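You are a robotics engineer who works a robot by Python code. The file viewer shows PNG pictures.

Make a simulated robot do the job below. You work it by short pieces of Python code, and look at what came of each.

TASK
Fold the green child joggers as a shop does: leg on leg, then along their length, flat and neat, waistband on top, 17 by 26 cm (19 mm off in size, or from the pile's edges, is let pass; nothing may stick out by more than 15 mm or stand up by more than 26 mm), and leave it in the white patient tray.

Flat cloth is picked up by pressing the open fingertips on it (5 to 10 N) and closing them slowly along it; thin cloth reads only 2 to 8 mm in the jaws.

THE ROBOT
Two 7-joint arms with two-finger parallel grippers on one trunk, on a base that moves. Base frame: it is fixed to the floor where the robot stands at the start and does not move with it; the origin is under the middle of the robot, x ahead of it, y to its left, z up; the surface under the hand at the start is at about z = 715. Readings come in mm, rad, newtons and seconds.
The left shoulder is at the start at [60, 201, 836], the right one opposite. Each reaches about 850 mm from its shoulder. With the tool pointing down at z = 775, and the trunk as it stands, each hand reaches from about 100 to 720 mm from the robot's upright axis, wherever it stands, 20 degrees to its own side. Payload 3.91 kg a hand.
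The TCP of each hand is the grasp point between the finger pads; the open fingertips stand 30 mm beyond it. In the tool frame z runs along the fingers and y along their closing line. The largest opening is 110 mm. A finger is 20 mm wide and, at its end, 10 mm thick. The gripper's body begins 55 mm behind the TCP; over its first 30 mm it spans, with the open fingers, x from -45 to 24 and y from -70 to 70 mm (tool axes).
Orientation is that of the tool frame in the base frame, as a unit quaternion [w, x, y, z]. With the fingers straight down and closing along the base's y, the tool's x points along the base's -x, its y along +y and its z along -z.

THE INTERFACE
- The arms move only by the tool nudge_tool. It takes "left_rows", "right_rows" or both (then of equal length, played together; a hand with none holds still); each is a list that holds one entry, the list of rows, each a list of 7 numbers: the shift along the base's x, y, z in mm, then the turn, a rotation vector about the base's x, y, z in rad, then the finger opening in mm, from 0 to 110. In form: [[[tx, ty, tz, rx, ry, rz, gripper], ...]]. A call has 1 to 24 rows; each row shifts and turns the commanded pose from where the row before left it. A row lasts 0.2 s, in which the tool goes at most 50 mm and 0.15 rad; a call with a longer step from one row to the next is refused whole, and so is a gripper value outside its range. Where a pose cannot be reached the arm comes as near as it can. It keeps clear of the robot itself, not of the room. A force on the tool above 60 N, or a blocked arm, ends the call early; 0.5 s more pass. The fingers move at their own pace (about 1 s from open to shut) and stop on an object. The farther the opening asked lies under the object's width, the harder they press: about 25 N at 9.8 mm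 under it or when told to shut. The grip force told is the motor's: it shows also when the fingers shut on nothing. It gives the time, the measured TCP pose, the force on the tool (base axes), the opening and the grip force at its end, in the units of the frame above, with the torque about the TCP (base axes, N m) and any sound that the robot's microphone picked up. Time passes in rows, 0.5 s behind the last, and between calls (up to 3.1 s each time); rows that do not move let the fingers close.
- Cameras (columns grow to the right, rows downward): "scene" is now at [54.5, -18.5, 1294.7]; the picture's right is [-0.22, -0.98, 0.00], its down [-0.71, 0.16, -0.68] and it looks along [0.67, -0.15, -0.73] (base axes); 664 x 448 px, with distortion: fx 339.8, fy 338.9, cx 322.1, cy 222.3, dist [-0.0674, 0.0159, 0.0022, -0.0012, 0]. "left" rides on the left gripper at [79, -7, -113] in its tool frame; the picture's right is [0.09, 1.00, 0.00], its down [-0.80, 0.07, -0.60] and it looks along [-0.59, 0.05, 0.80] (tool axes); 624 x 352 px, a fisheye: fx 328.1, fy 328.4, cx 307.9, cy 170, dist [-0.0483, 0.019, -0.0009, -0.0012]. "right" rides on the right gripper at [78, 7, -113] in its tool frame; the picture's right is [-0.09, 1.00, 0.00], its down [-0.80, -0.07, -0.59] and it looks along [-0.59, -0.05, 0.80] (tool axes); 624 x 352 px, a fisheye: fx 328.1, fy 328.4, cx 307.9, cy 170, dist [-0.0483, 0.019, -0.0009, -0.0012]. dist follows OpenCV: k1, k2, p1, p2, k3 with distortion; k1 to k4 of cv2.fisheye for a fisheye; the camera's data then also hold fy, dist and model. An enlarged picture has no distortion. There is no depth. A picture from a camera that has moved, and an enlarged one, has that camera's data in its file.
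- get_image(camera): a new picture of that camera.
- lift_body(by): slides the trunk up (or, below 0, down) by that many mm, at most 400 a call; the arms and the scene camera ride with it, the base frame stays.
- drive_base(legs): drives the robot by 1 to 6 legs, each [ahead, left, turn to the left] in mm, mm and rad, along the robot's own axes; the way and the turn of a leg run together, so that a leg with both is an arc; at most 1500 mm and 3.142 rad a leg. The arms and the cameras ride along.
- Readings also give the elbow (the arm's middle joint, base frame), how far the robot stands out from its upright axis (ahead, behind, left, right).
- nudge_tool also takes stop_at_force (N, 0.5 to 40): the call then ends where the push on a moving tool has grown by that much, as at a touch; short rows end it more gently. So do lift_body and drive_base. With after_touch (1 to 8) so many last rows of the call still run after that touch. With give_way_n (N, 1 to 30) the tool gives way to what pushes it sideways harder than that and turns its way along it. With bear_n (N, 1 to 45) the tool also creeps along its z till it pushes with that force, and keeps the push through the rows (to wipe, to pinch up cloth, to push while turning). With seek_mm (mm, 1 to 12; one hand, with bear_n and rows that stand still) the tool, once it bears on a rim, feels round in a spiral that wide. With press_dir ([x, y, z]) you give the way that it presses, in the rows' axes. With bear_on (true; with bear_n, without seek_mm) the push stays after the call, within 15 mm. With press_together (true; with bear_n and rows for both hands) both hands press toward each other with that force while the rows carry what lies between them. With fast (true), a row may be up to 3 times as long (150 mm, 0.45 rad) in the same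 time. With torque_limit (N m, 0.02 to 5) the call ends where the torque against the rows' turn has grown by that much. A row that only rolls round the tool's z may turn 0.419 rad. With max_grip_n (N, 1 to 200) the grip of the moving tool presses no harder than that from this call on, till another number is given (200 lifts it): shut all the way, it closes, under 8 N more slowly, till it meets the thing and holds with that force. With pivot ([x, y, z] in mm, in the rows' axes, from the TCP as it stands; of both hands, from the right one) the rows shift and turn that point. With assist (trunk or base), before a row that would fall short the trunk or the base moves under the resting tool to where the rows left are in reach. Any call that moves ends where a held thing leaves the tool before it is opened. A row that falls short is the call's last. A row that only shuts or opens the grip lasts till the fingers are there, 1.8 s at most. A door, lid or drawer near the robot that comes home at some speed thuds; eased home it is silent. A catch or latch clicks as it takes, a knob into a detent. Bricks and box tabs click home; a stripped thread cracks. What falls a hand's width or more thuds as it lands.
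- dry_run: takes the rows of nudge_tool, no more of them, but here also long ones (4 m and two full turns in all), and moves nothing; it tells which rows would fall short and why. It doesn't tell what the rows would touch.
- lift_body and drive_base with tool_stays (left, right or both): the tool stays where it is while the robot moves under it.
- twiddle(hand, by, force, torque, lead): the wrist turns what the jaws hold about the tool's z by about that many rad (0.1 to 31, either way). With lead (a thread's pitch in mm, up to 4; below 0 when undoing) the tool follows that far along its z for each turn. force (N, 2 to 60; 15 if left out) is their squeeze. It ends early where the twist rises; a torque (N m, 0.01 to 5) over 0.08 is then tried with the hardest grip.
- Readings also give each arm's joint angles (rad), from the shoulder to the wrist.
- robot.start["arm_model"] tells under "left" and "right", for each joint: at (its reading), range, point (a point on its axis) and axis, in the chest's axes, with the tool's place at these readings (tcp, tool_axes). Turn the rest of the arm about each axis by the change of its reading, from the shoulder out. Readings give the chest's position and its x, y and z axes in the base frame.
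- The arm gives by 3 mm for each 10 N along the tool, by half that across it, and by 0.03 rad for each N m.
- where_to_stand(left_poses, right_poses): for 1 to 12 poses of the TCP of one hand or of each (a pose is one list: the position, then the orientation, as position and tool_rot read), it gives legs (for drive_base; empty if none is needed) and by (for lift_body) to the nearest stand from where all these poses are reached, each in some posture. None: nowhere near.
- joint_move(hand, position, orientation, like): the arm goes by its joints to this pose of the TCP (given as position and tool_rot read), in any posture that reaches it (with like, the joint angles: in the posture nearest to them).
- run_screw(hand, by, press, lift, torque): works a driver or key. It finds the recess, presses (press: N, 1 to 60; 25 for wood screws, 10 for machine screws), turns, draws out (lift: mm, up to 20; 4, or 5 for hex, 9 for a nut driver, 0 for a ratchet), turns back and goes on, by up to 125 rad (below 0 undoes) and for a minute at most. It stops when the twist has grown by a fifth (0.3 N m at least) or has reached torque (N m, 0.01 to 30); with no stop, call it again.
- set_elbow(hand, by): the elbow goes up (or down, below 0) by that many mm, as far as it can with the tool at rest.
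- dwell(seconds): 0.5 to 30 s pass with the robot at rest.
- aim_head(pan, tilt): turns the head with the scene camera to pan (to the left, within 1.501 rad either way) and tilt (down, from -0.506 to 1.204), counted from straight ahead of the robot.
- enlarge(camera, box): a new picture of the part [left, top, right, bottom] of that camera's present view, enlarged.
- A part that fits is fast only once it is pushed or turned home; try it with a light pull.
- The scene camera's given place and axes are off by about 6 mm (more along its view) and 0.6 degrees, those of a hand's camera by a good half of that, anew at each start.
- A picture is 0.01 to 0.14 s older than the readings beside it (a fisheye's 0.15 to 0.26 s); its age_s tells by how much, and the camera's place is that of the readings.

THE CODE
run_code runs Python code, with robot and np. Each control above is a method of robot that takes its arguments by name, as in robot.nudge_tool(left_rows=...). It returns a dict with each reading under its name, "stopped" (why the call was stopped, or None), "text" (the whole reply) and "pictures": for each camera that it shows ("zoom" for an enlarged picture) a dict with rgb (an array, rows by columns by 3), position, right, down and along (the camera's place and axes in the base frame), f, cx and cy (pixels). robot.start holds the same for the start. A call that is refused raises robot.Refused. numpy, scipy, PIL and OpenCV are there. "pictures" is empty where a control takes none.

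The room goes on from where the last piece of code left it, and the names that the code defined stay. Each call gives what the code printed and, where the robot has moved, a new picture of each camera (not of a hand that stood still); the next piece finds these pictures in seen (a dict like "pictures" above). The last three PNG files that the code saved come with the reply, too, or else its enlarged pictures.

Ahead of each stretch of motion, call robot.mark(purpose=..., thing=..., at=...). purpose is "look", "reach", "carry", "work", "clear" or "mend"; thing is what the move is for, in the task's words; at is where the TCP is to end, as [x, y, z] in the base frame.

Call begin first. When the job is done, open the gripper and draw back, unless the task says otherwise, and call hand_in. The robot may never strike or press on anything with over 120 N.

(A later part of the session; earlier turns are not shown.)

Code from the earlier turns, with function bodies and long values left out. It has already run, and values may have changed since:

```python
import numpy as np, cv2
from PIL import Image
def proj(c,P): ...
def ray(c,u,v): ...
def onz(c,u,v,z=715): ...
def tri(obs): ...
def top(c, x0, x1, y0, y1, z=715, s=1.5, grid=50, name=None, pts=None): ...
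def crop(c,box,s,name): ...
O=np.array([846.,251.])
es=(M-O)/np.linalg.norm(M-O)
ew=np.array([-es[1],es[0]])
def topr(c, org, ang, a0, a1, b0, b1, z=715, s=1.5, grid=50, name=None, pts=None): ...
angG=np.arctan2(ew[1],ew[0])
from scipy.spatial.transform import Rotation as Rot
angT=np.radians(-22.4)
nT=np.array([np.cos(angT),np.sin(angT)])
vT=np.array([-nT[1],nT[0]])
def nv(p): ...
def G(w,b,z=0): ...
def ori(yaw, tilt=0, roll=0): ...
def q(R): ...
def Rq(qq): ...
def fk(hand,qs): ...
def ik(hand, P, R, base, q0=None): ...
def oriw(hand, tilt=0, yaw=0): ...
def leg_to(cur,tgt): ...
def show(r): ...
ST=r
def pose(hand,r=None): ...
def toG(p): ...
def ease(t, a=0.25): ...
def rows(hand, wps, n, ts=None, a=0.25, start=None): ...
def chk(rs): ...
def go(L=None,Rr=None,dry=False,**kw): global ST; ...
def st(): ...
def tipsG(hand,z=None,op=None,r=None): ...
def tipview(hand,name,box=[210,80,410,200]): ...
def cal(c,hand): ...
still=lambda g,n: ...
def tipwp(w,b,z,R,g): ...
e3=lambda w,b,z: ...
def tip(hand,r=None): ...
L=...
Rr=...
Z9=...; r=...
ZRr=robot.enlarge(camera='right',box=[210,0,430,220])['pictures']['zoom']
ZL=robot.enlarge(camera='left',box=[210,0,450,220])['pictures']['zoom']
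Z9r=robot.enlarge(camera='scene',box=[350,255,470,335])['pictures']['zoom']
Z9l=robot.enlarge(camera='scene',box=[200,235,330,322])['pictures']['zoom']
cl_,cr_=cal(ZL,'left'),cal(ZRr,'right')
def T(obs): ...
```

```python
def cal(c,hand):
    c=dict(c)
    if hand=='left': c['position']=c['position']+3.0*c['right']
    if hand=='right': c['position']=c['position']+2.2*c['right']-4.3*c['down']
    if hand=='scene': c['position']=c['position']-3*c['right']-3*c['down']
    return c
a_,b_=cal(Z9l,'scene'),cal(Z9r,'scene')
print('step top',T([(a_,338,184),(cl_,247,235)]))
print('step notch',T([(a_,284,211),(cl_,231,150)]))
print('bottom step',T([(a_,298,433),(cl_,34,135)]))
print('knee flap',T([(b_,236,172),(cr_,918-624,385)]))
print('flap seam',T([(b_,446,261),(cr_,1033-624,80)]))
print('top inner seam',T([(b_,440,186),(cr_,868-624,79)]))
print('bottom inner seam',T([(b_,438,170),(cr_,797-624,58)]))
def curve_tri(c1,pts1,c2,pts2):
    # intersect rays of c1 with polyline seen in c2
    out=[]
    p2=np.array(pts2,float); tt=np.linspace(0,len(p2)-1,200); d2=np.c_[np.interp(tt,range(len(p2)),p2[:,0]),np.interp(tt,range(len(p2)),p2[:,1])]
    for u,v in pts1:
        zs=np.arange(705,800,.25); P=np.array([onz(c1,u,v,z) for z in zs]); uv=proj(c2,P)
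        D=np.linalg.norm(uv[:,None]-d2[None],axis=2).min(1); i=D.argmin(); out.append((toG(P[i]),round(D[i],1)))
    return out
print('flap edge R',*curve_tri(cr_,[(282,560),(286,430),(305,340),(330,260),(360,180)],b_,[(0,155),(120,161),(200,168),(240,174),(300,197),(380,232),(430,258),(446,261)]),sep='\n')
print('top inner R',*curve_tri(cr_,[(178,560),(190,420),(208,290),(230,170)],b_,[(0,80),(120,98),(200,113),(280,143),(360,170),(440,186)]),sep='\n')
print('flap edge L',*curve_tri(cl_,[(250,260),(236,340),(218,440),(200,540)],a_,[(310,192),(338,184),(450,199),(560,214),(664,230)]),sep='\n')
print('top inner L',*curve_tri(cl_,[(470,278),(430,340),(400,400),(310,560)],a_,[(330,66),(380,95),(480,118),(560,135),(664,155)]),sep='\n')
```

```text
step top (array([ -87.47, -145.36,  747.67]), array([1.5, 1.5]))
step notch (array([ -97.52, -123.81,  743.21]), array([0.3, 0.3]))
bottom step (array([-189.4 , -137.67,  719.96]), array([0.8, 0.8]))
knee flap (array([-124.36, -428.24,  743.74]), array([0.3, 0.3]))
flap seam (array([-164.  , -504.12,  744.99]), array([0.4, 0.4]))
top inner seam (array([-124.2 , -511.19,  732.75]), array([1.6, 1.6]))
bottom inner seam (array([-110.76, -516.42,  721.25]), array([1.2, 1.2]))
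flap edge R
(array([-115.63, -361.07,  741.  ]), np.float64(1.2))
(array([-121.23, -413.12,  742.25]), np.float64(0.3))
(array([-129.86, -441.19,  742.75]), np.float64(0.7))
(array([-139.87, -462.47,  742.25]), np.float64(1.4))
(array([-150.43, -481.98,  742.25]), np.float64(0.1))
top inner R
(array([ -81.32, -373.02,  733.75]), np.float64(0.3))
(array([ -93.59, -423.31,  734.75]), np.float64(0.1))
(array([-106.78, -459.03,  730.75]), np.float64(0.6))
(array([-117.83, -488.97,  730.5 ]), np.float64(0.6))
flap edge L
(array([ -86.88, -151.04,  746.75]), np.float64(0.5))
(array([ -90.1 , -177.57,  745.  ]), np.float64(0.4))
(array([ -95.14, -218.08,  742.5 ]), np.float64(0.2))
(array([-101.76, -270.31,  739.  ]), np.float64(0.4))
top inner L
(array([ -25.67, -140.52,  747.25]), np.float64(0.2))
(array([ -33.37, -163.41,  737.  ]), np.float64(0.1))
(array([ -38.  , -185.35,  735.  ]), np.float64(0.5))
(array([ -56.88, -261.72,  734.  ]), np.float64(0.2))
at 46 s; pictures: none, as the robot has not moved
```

```python
def padwp(w,b,z,R,g,dirv):
    # pose that puts the pad's tip edge of the finger lying toward dirv at (w,b,z)
    sy=np.sign(R.apply([0,1,0])@dirv)
    return (G(w,b,z)-R.apply([0,sy*g/2,30]),R,g)
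FAR=e3(1,0,0)
t_=-0.62
L=rows('left',[padwp(-68,-165,748,oriw('left',t_),46,FAR),padwp(-76,-165,735.5,oriw('left',t_),46,FAR),padwp(-104,-165,735,oriw('left',t_),46,FAR)],10,ts=[.4,.62,1],a=0.2)
Rr=rows('right',[padwp(-117,-458,748,oriw('right',t_),46,FAR),padwp(-124,-458,734,oriw('right',t_),46,FAR),padwp(-153,-458,733.5,oriw('right',t_),46,FAR)],10,ts=[.4,.62,1],a=0.2)
r=go(L,Rr,dry=True)
if 'every row' in r['text']:
    r=go(L,Rr)
    Z10=robot.enlarge(camera='scene',box=[160,200,480,360])['pictures']['zoom']
    ZRr=robot.enlarge(camera='right',box=[190,0,430,220])['pictures']['zoom']
    ZL=robot.enlarge(camera='left',box=[190,0,430,220])['pictures']['zoom']
```

```text
[(np.float64(14.8), np.float64(0.043)), (np.float64(19.9), np.float64(0.043))]
every row is in reach
t 48.1 stopped None chest z 946.4
  left wbz [-105.53 -165.09  772.6 ] F [0.1, -0.1, 0.4] M [0.0, -0.05, 0.01] open 44.3 grip 0.0
  right wbz [-154.17 -458.12  771.7 ] F [0.4, 0.2, 0.1] M [0.02, -0.02, -0.01] open 45.5 grip 0.0
at 49 s; pictures: scene, right, left, 120_zoom.png, 121_zoom.png, 122_zoom.png
```

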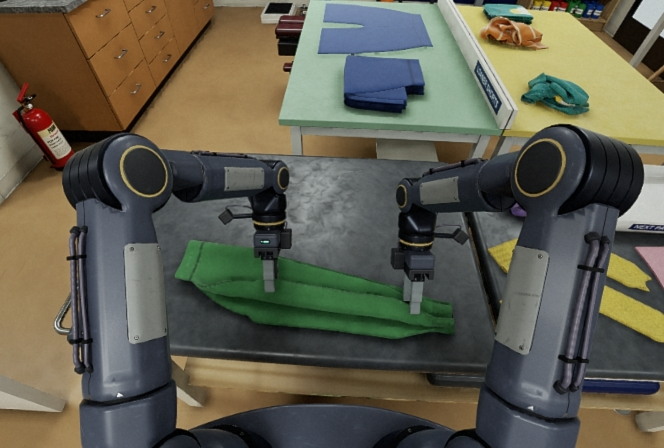

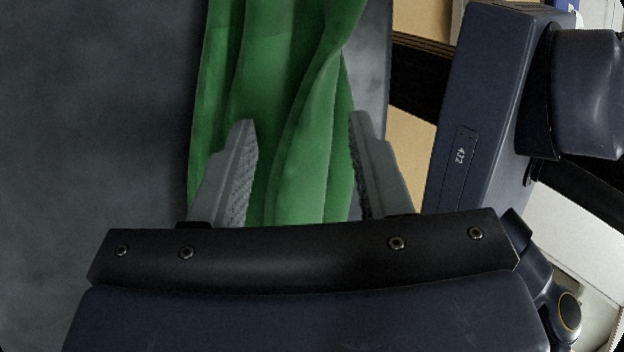

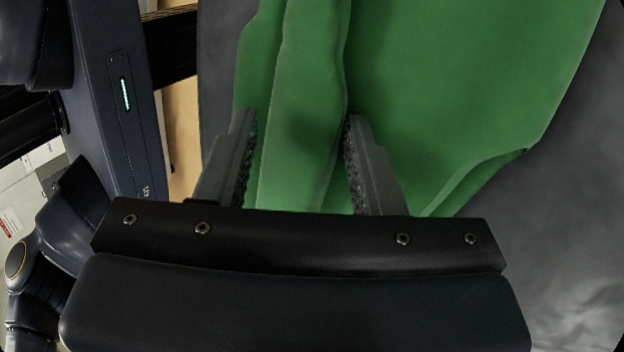

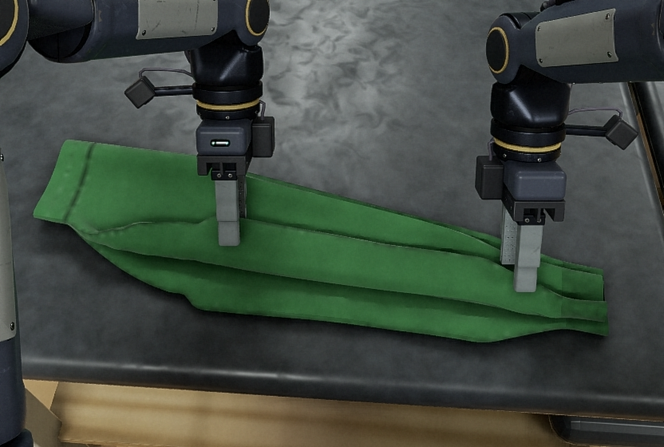

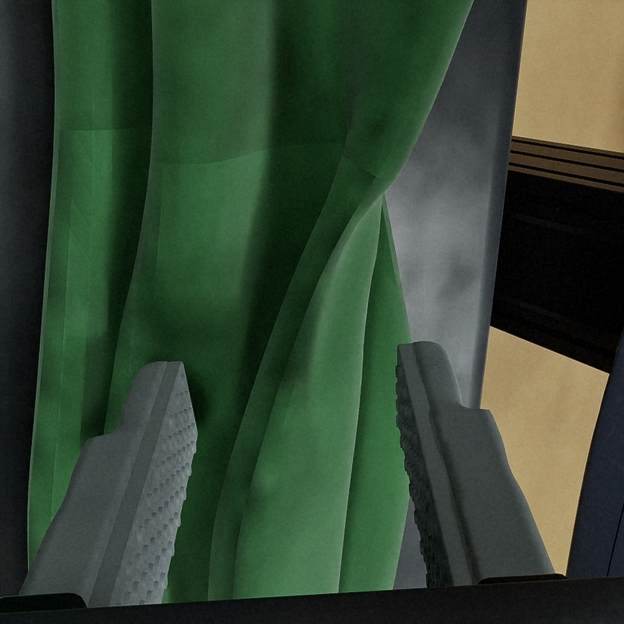

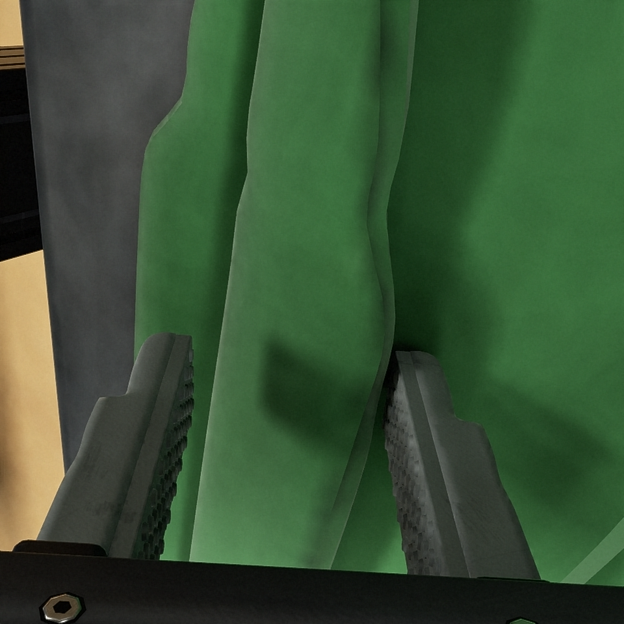

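```python
Z9r=robot.enlarge(camera='scene',box=[350,265,470,345])['pictures']['zoom']
Z9l=robot.enlarge(camera='scene',box=[200,245,330,332])['pictures']['zoom']
Image.fromarray(np.hstack([Z9l['rgb'],Z9r['rgb']])).save('b.png')
topr(cal(Z10,'scene'),O,angG,-300,50,-620,100,z=730,s=1.6,name='g1.png');
```

```text
at 51 s; pictures: b.png, g1.png
```

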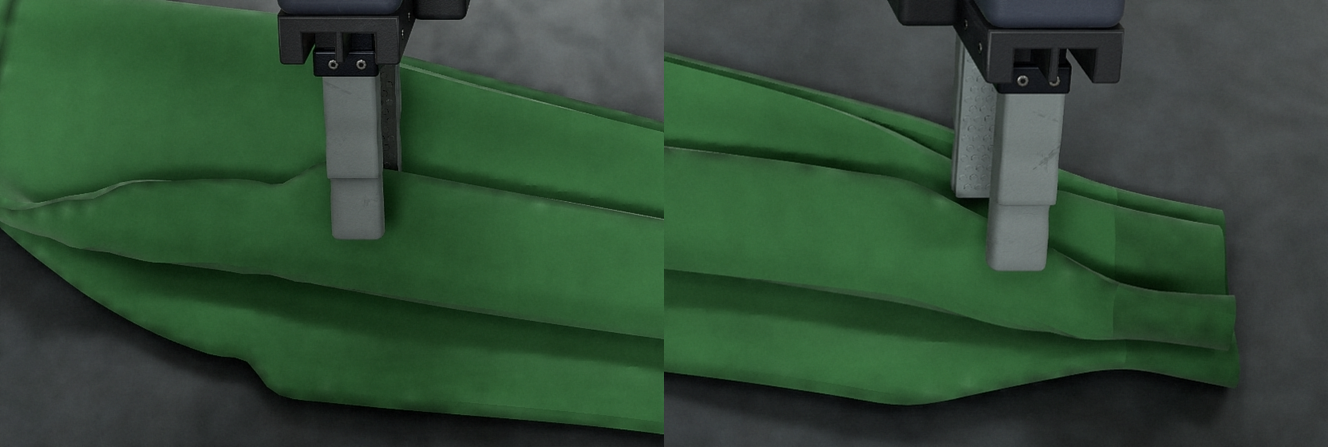

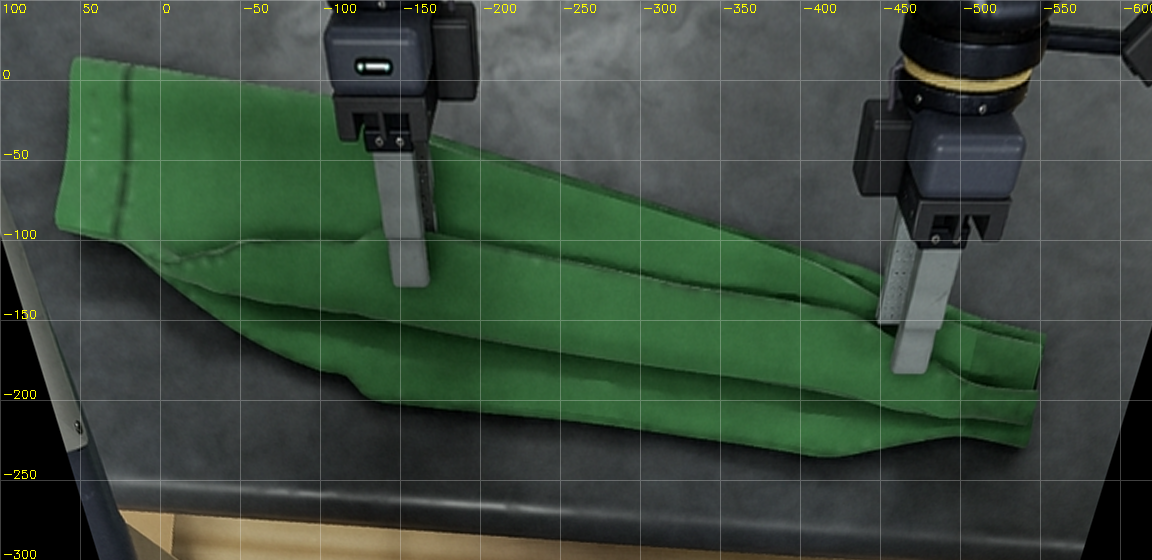

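```python
Rr=rows('right',[padwp(-146,-454,743,oriw('right',t_),45.5,FAR),padwp(-141,-414,749,oriw('right',t_),45.5,FAR),padwp(-153.5,-412,733.5,oriw('right',t_),45.5,FAR)],8,ts=[.22,.68,1],a=0.2)
r=go(None,Rr)
ZRr=robot.enlarge(camera='right',box=[190,0,430,220])['pictures']['zoom']
Z9r=robot.enlarge(camera='scene',box=[350,265,470,345])['pictures']['zoom']
```

```text
t 53.4 stopped None chest z 946.4
  left wbz [-105.6 -164.9  772.6] F [0.0, -0.3, 0.5] M [-0.01, -0.03, 0.0] open 44.3 grip 0.0
  right wbz [-154.82 -411.6   771.2 ] F [1.3, 0.1, 1.0] M [0.06, 0.01, -0.02] open 45.5 grip 0.1
at 53 s; pictures: scene, right, 127_zoom.png, 128_zoom.png
```

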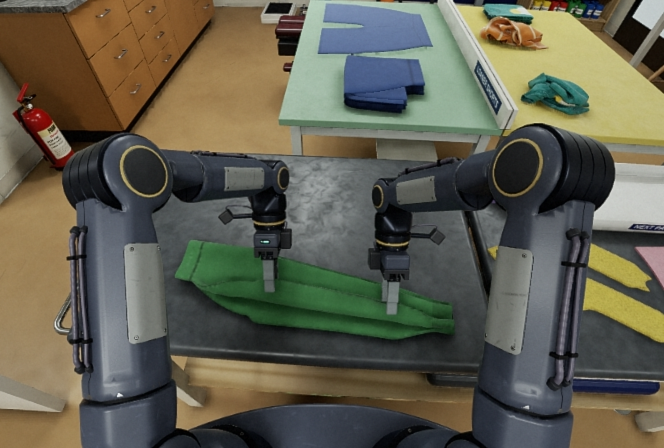

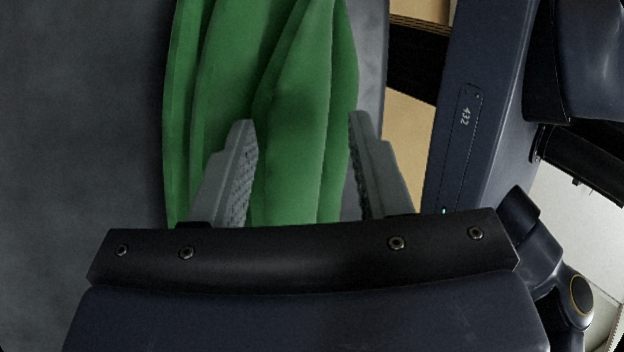

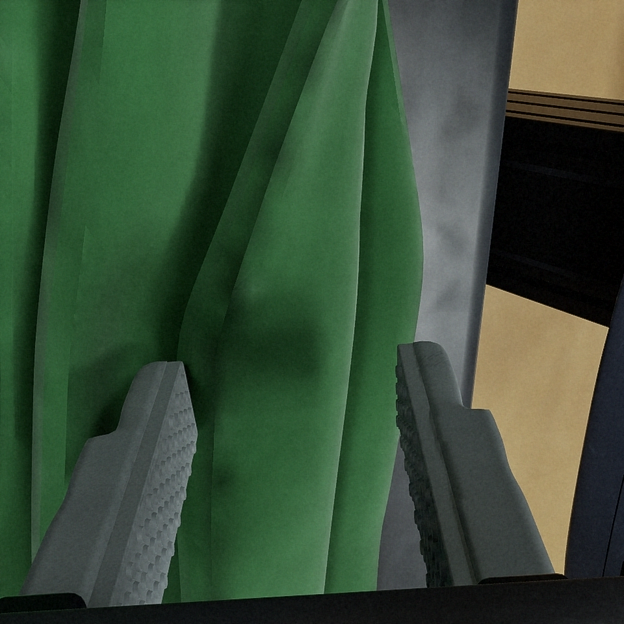

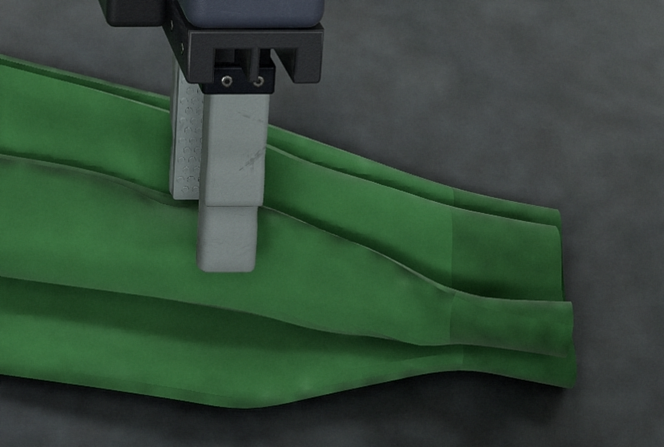

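```python
b_=cal(Z9r,'scene')
for nm,uv,z_ in(('flap cuff corner',(571,303),747),('flap seam',(456,291),745),('flap ankle',(400,263),743),('root seam',(450,346),737),('root end',(570,355),737),('top inner corner',(560,227),730),('top inner seam',(452,208),731),('bot inner corner',(560,210),721),('bot outer corner',(576,387),720),('bot outer seam',(463,372),720),('bot knee',(245,408),720)):
    print(nm,toG(onz(b_,*uv,z_)))
```

```text
flap cuff corner [-204.25 -541.63  747.  ]
flap seam [-198.48 -500.4   745.  ]
flap ankle [-186.3  -482.16  743.  ]
root seam [-216.52 -496.31  737.  ]
root end [-220.18 -540.23  737.  ]
top inner corner [-165.69 -552.32  730.  ]
top inner seam [-157.87 -511.14  731.  ]
bot inner corner [-154.08 -557.94  721.  ]
bot outer corner [-225.8  -546.23  720.  ]
bot outer seam [-219.83 -504.85  720.  ]
bot knee [-233.17 -420.19  720.  ]
at 53 s; pictures: none, as the robot has not moved
```

```python
Rr=rows('right',[padwp(-143,-413,749,oriw('right',t_),45.5,FAR),padwp(-160,-465,764,oriw('right',-.35),42,FAR),padwp(-187,-509,756,oriw('right',-0.03,-0.12),38,FAR),padwp(-189,-510,735.5,oriw('right',0,-0.12),38,FAR)],11,ts=[.16,.48,.8,1],a=0.2)
print(chk(Rr))
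r=go(None,Rr)
ZRr=robot.enlarge(camera='right',box=[190,0,430,220])['pictures']['zoom']
Z9r=robot.enlarge(camera='scene',box=[350,265,470,345])['pictures']['zoom']
ZL=robot.enlarge(camera='left',box=[230,50,400,220])['pictures']['zoom']
```

```text
(np.float64(25.7), np.float64(0.151))
t 56.4 stopped None chest z 946.6
  left wbz [-105.66 -165.02  772.6 ] F [0.2, 0.0, 0.4] M [-0.01, -0.02, 0.01] open 44.3 grip 0.1
  right wbz [-207.63 -507.51  765.4 ] F [0.5, -0.2, -0.1] M [0.01, 0.07, 0.0] open 39.4 grip 0.0
at 56 s; pictures: scene, right, 131_zoom.png, 132_zoom.png, 133_zoom.png
```

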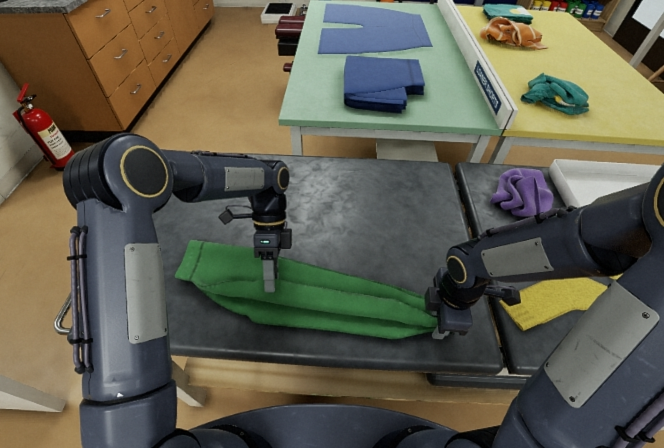

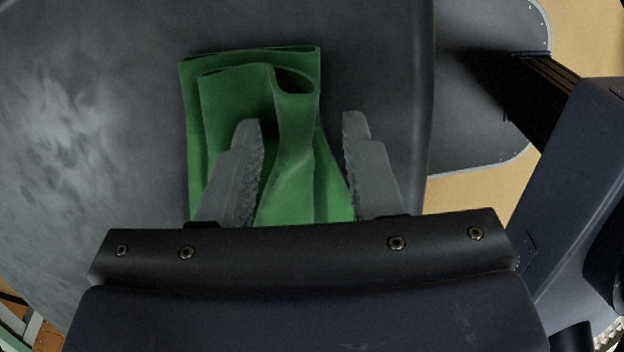

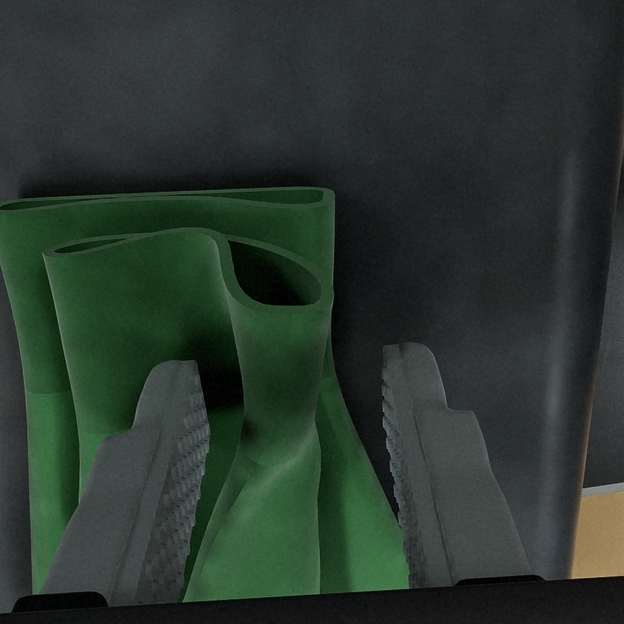

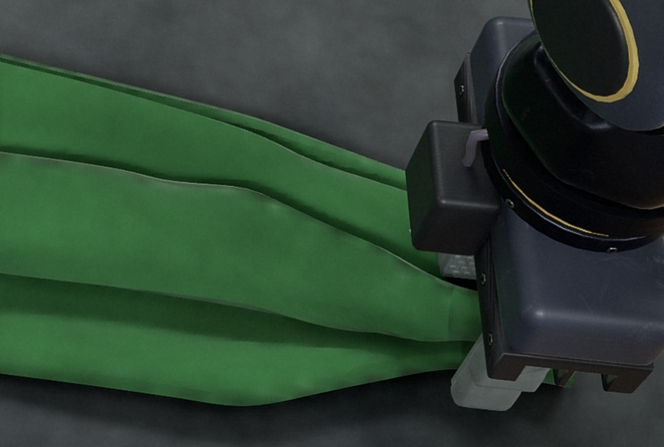

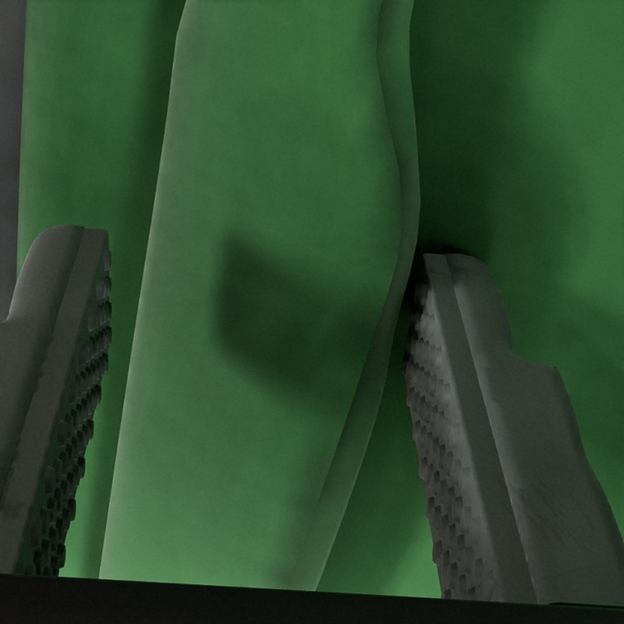

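```python
up=e3(-np.cos(.62),0,np.sin(.62))
L=[[*map(float,-up*2.2),0,0,0,float(g)] for g in (36,28,20,12,4)]+still(0,2)
Rr=[[*map(float,e3(-0.2,0,0)),0,0,0,float(g)] for g in (32,25,18,11,4)]+still(0,2)
r=go(L,Rr)
ZRr=robot.enlarge(camera='right',box=[190,0,430,220])['pictures']['zoom']
ZL=robot.enlarge(camera='left',box=[210,30,400,220])['pictures']['zoom']
Z10=robot.enlarge(camera='scene',box=[160,200,480,360])['pictures']['zoom']
```

```text
t 58.5 stopped None chest z 946.6
  left wbz [ -96.55 -165.45  766.5 ] F [-0.2, -0.2, 0.6] M [0.01, -0.03, 0.01] open 4.0 grip 24.6
  right wbz [-209.78 -507.07  765.2 ] F [0.2, 0.1, -0.4] M [-0.01, 0.0, 0.0] open 4.3 grip 20.1
at 59 s; pictures: scene, right, left, 136_zoom.png, 137_zoom.png, 138_zoom.png
```

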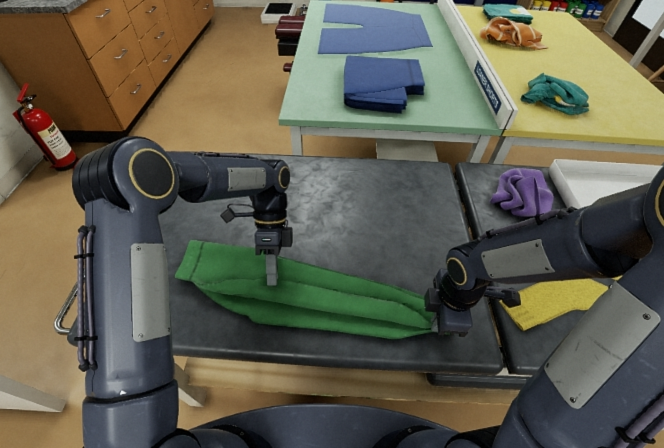

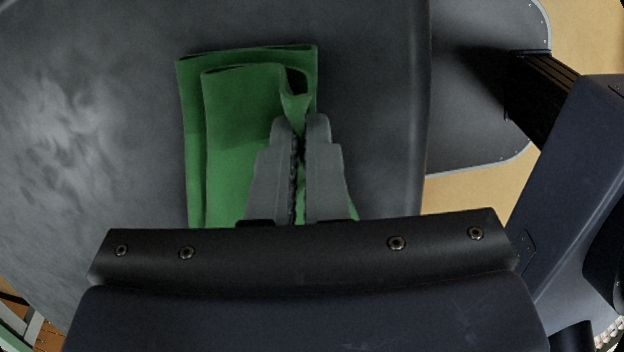

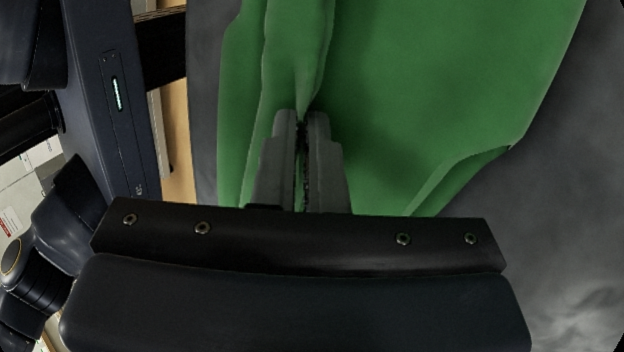

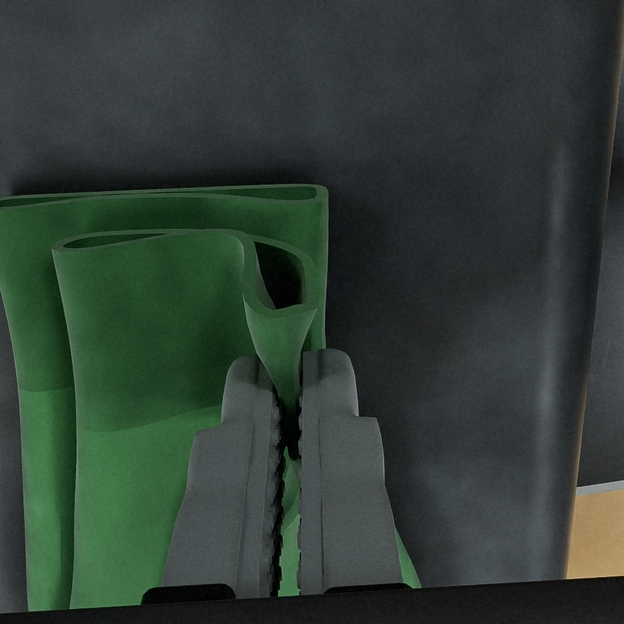

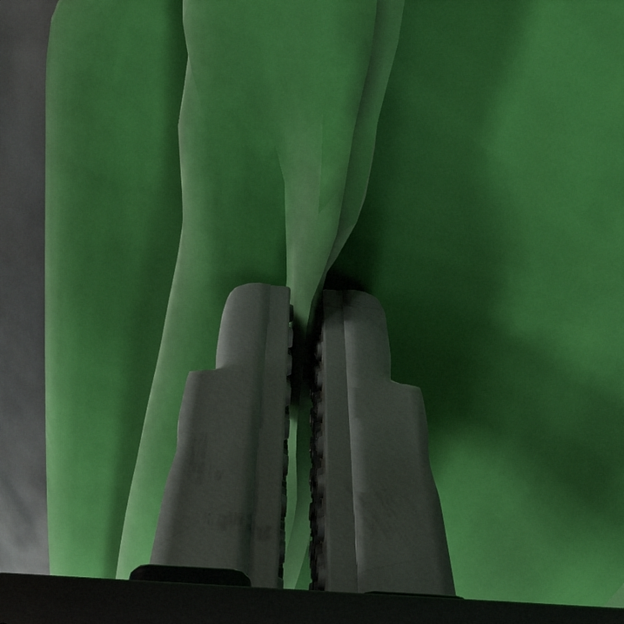

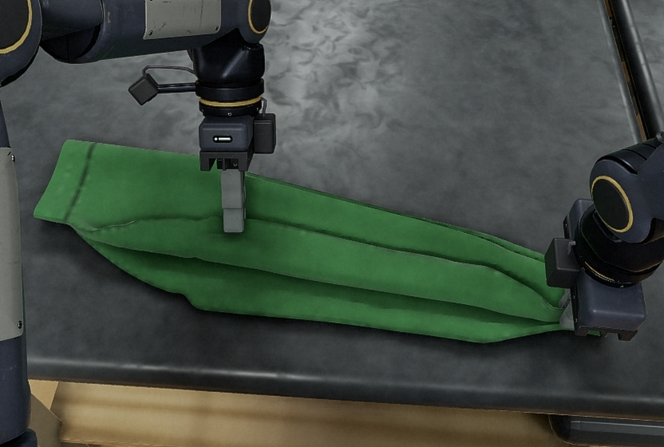

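```python
print(tip('left'),tip('right'))
wl=[(-118,-164,760,-.45),(-130,-162,778,-.2),(-145,-160,783,0.0),(-160,-159,775,.15),(-176,-157,760,.3),(-186,-156,740,.38)]
wr=[(-196,-508,762,0),(-170,-511,787,0),(-151,-514,792,0.05),(-168,-514,783,.15),(-191,-513,764,.27),(-203,-512,739,.33)]
ts=[.17,.36,.5,.63,.82,1]
L=rows('left',[tipwp(*p[:3],oriw('left',p[3],-0.1*k/5),0) for k,p in enumerate(wl)],16,ts=ts,a=0.15)
Rr=rows('right',[tipwp(*p[:3],oriw('right',p[3],-0.12),0) for p in wr],16,ts=ts,a=0.15)
r=go(L,Rr,dry=True)
if 'every row' in r['text']:
    robot.mark(purpose='mend',thing='turn the flap of the upper leg over',at=list(G(-197,-156,768)))
    r=go(L,Rr)
    ZRr=robot.enlarge(camera='right',box=[150,0,470,220])['pictures']['zoom']
    ZL=robot.enlarge(camera='left',box=[150,0,470,220])['pictures']['zoom']
    Z10=robot.enlarge(camera='scene',box=[160,200,480,360])['pictures']['zoom']
```

```text
[-114.08 -165.35  742.15] [-209.84 -506.95  735.2 ]
[(np.float64(12.0), np.float64(0.107)), (np.float64(15.3), np.float64(0.058))]
every row is in reach
t 62.6 stopped None chest z 945.5
  left wbz [-197.13 -156.19  767.2 ] F [-0.2, -0.1, 0.1] M [0.03, 0.06, 0.01] open 3.6 grip 25.3
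  right wbz [-213.13 -511.57  768.2 ] F [0.4, 0.0, -0.1] M [0.03, 0.1, 0.01] open 4.3 grip 20.0
at 63 s; pictures: scene, right, left, 142_zoom.png, 143_zoom.png, 144_zoom.png
```

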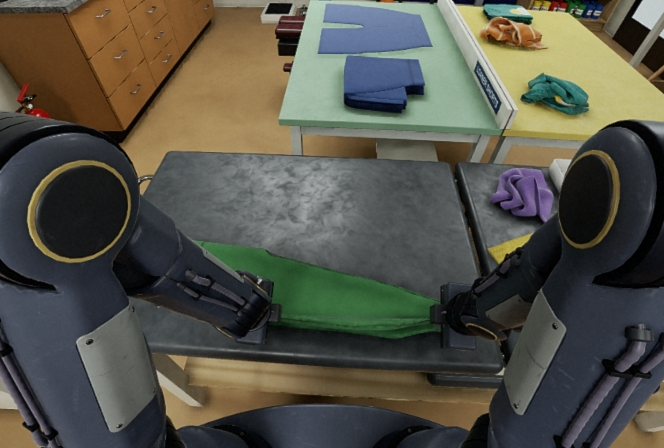

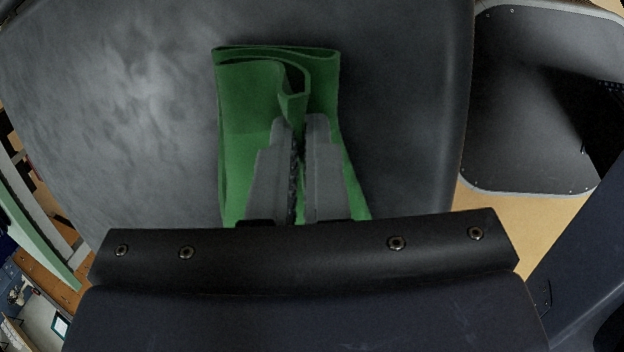

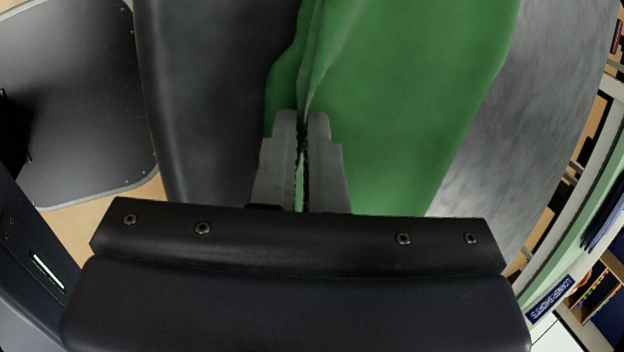

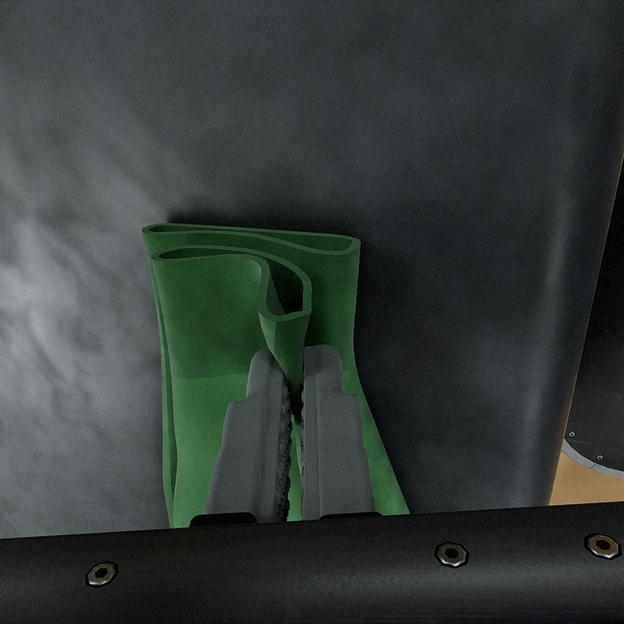

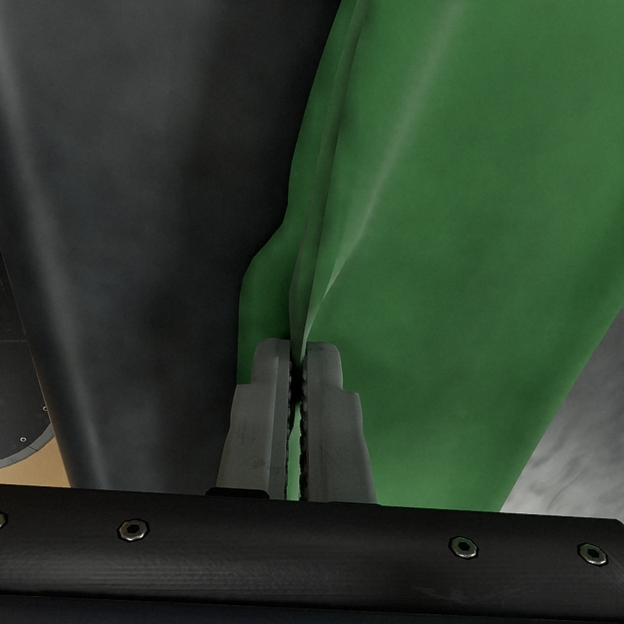

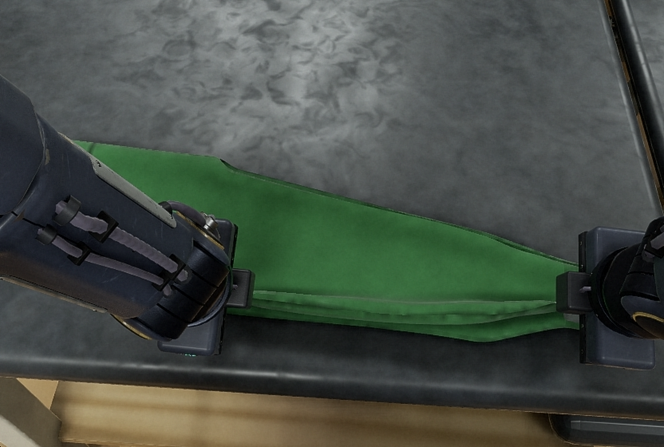

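```python
robot.mark(purpose='clear',thing='upper leg of the green joggers',at=list(G(-215,-156,800)))
rr=[[0,0,0,0,0,0,16.]]+[[*map(float,e3(*d)),0,0,0,float(g)] for d,g in (((-6,0,-1),26),((-8,0,-1),30),((-8,0,0),30),((-6,0,2),30))]
r=go(rr,rr)
Z10=robot.enlarge(camera='scene',box=[160,200,480,360])['pictures']['zoom']
```

```text
t 64.9 stopped None chest z 945.5
  left wbz [-225.53 -155.81  767.6 ] F [-0.1, 0.1, -0.2] M [-0.03, -0.02, -0.01] open 29.9 grip 0.1
  right wbz [-240.95 -511.95  767.8 ] F [0.1, -0.1, -0.3] M [0.0, 0.01, 0.01] open 30.4 grip 0.1
at 65 s; pictures: scene, right, left, 147_zoom.png
```

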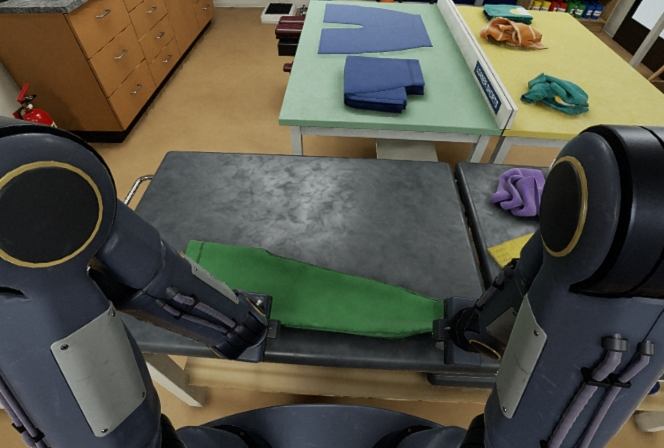

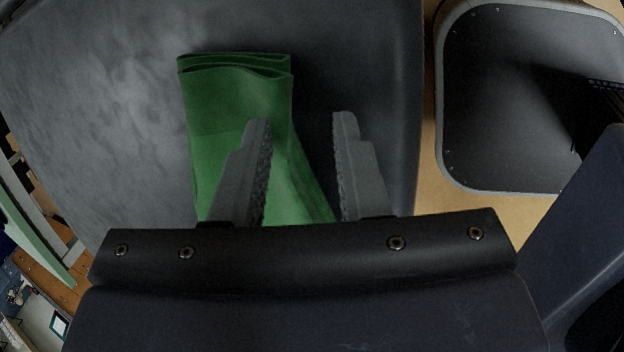

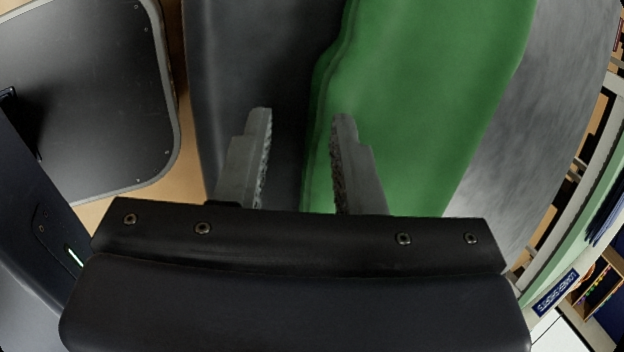

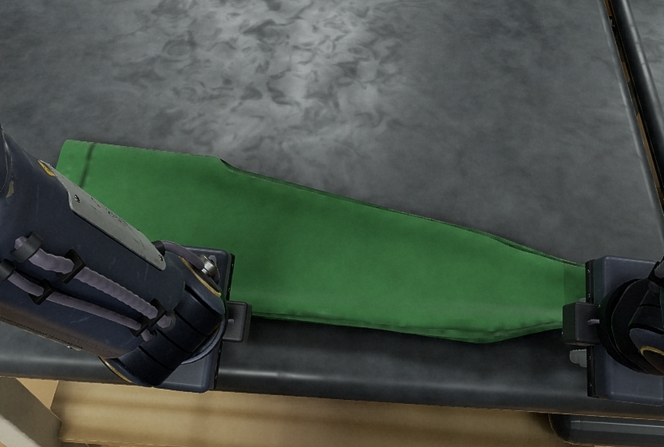

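```python
topr(cal(Z10,'scene'),O,angG,-300,50,-680,100,z=730,s=1.5,name='g1.png');
cL,cR=cal(seen['left'],'left'),cal(seen['right'],'right')
for z_ in (150,200,250,300):
    print(z_,[nv(onz(cL,u,v,z_)) for u,v in((172,60),(180,140),(120,188))],[nv(onz(cR,u,v,z_)) for u,v in((436,60),(440,130),(500,194))])
print(nv(np.array(ST['robot x, y, heading'])),ST['stands out'])
```

```text
150 [array([407.39, 273.66]), array([400.36,  69.55]), array([209.33, -36.71])] [array([405.95, 190.75]), array([387.34, 374.64]), array([182.69, 565.78])]
200 [array([408.86, 286.64]), array([402.33,  96.66]), array([224.51,  -2.25])] [array([407.75, 173.6 ]), array([390.44, 344.66]), array([200.06, 522.46])]
250 [array([410.34, 299.63]), array([404.29, 123.77]), array([239.69,  32.21])] [array([409.56, 156.44]), array([393.54, 314.67]), array([217.44, 479.14])]
300 [array([411.82, 312.62]), array([406.26, 150.87]), array([254.87,  66.67])] [array([411.36, 139.29]), array([396.64, 284.69]), array([234.82, 435.82])]
[164.21 248.2 ] [350.0, 290.0, 300.0, 340.0]
at 65 s; pictures: g1.png
```

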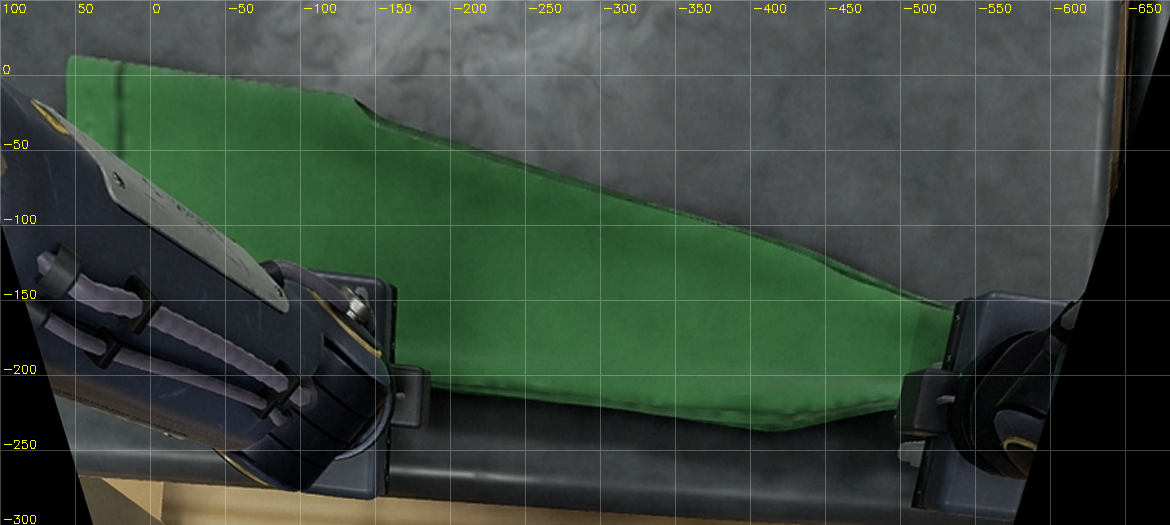

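```python
angS=angG-0.135
def xf(cur,tgt):
    # rigid map of the room that a drive from cur to tgt applies to things riding on the robot
    Rz=Rot.from_euler('z',tgt[2]-cur[2]); return (lambda P:Rz.apply(P-np.r_[cur[:2],0])+np.r_[tgt[:2],0]),Rz
cur=np.array(ST['robot x, y, heading']); tg=np.r_[161*nT+100*vT,angT]
finv,Rinv=xf(tg,cur)
PLh,RLh,_=tipwp(-55,50,830,ori(angS,0,-0.35),44); PRh,RRh,_=tipwp(-188,-548,830,ori(angS,0,0.35),44)
pl,Rl,_=pose('left'); pr,Rr_,_=pose('right')
L=rows('left',[(pl+[0,0,45]+e3(5,5,0),Rl*Rot.from_rotvec([0,0,0]),34),(finv(PLh),Rinv*RLh,44)],17,ts=[.13,1],a=0.12)
Rr=rows('right',[(pr+[0,0,45]+e3(5,0,0),Rr_,34),(finv(PRh),Rinv*RRh,44)],17,ts=[.13,1],a=0.12)
print(toG(finv(PLh)),toG(finv(PRh)),leg_to(cur,tg))
r=go(L,Rr,dry=True)
```

```text
[-73.12 239.84 858.18] [-167.84 -386.15  858.18] [-8.093588727310209, -148.04297448982982, -0.0659537524467298]
[(np.float64(51.8), np.float64(0.226)), (np.float64(20.7), np.float64(0.212))]
every row is in reach
at 65 s; pictures: scene
```

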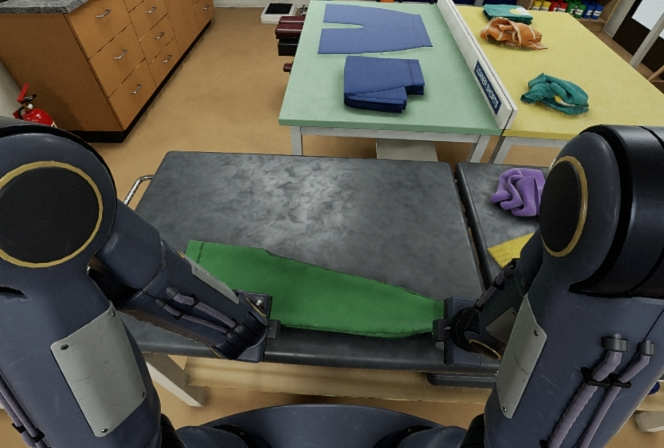

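```python
def slerp(Ra,Rb,t): return Rot.from_rotvec((Rb*Ra.inv()).as_rotvec()*t)*Ra
L=rows('left',[(pl+[0,0,38]+e3(8,12,0),slerp(Rl,RLh,.12),34),(PLh,RLh,44)],15,ts=[.16,1],a=0.12)
Rr=rows('right',[(pr+[0,0,35]+e3(5,0,0),slerp(Rr_,RRh,.12),34),(PRh,RRh,44)],15,ts=[.16,1],a=0.12)
print(chk(L),chk(Rr))
n_=15
while max(chk(L)[1],chk(Rr)[1])>0.149:
    n_+=1
    L=rows('left',[(pl+[0,0,38]+e3(8,12,0),slerp(Rl,RLh,.12),34),(PLh,RLh,44)],n_,ts=[.16,1],a=0.12)
    Rr=rows('right',[(pr+[0,0,35]+e3(5,0,0),slerp(Rr_,RRh,.12),34),(PRh,RRh,44)],n_,ts=[.16,1],a=0.12)
r=go(L,Rr,dry=True)
if 'every row' in r['text']:
    robot.mark(purpose='reach',thing='cuffs and waistband of the green joggers',at=list(G(-188,-548,760)))
    r=go(L,Rr)
    ST=robot.drive_base(legs=[leg_to(np.array(ST['robot x, y, heading']),tg)],tool_stays='both'); st(); print(nv(np.array(ST['robot x, y, heading'])),ST['robot x, y, heading'])
```

```text
(np.float64(33.7), np.float64(0.154)) (np.float64(15.7), np.float64(0.156))
[(np.float64(32.0), np.float64(0.146)), (np.float64(14.6), np.float64(0.147))]
every row is in reach
t 68.7 stopped None chest z 945.5
  left wbz [-53.14  60.53 858.  ] F [-0.2, 0.0, 0.1] M [0.01, -0.04, 0.0] open 43.7 grip 0.1
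  right wbz [-188.77 -557.71  858.1 ] F [0.3, 0.0, -0.4] M [0.02, 0.03, 0.0] open 42.5 grip 0.0
t 72.4 stopped None chest z 946.1
  left wbz [-55.33  63.91 857.3 ] F [-0.3, 0.1, 0.1] M [0.0, -0.04, 0.01] open 43.7 grip 0.1
  right wbz [-187.26 -554.99  858.3 ] F [0.1, 0.3, -0.3] M [-0.03, 0.01, -0.02] open 42.5 grip 0.1
[158.38  96.75] [183.3, 29.1, -0.387]
at 72 s; pictures: scene, right, left
```

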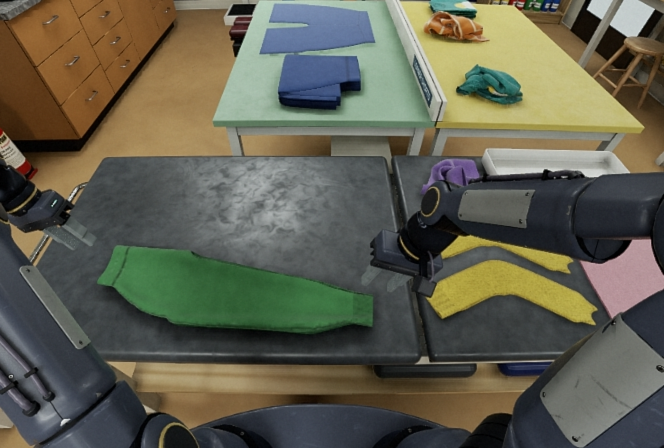

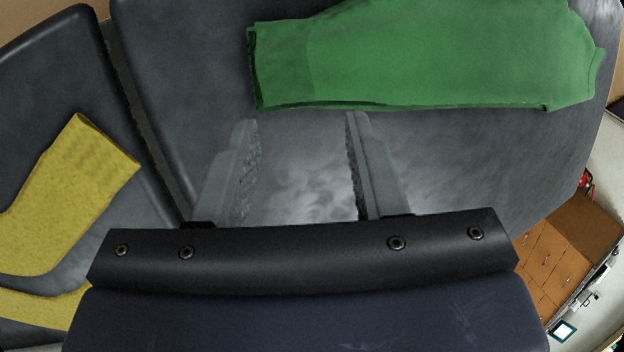

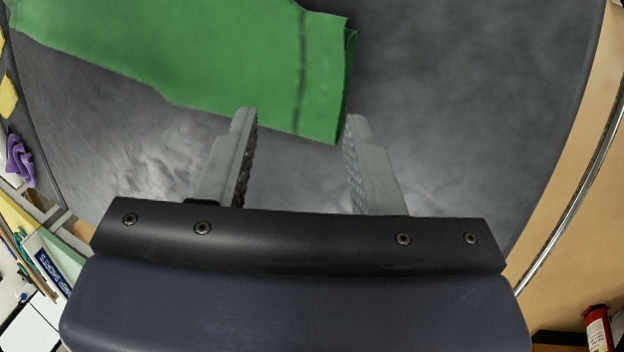

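```python
S11=dict(seen)
Z11=robot.enlarge(camera='scene',box=[85,215,395,355])['pictures']['zoom']
ZRr=robot.enlarge(camera='right',box=[220,0,380,130])['pictures']['zoom']
ZL=robot.enlarge(camera='left',box=[240,0,400,160])['pictures']['zoom']
Zc=robot.enlarge(camera='scene',box=[310,270,400,345])['pictures']['zoom']
Zw=robot.enlarge(camera='scene',box=[85,235,215,335])['pictures']['zoom']
O_old,ew_old,es_old,angG_old=O.copy(),ew.copy(),es.copy(),angG
O=G(10,55)[:2]; angG=angS; ew=np.array([np.cos(angG),np.sin(angG)]); es=np.array([ew[1],-ew[0]]); FAR=e3(1,0,0)
topr(cal(Z11,'scene'),O,angG,-230,30,-660,40,z=728,s=1.7,name='g1.png');
Image.fromarray(np.hstack([ZL['rgb'],ZRr['rgb']])).save('a.png')
Image.fromarray(np.hstack([Zw['rgb'],Zc['rgb']])).save('b.png')
```

```text
at 72 s; pictures: g1.png, a.png, b.png
```

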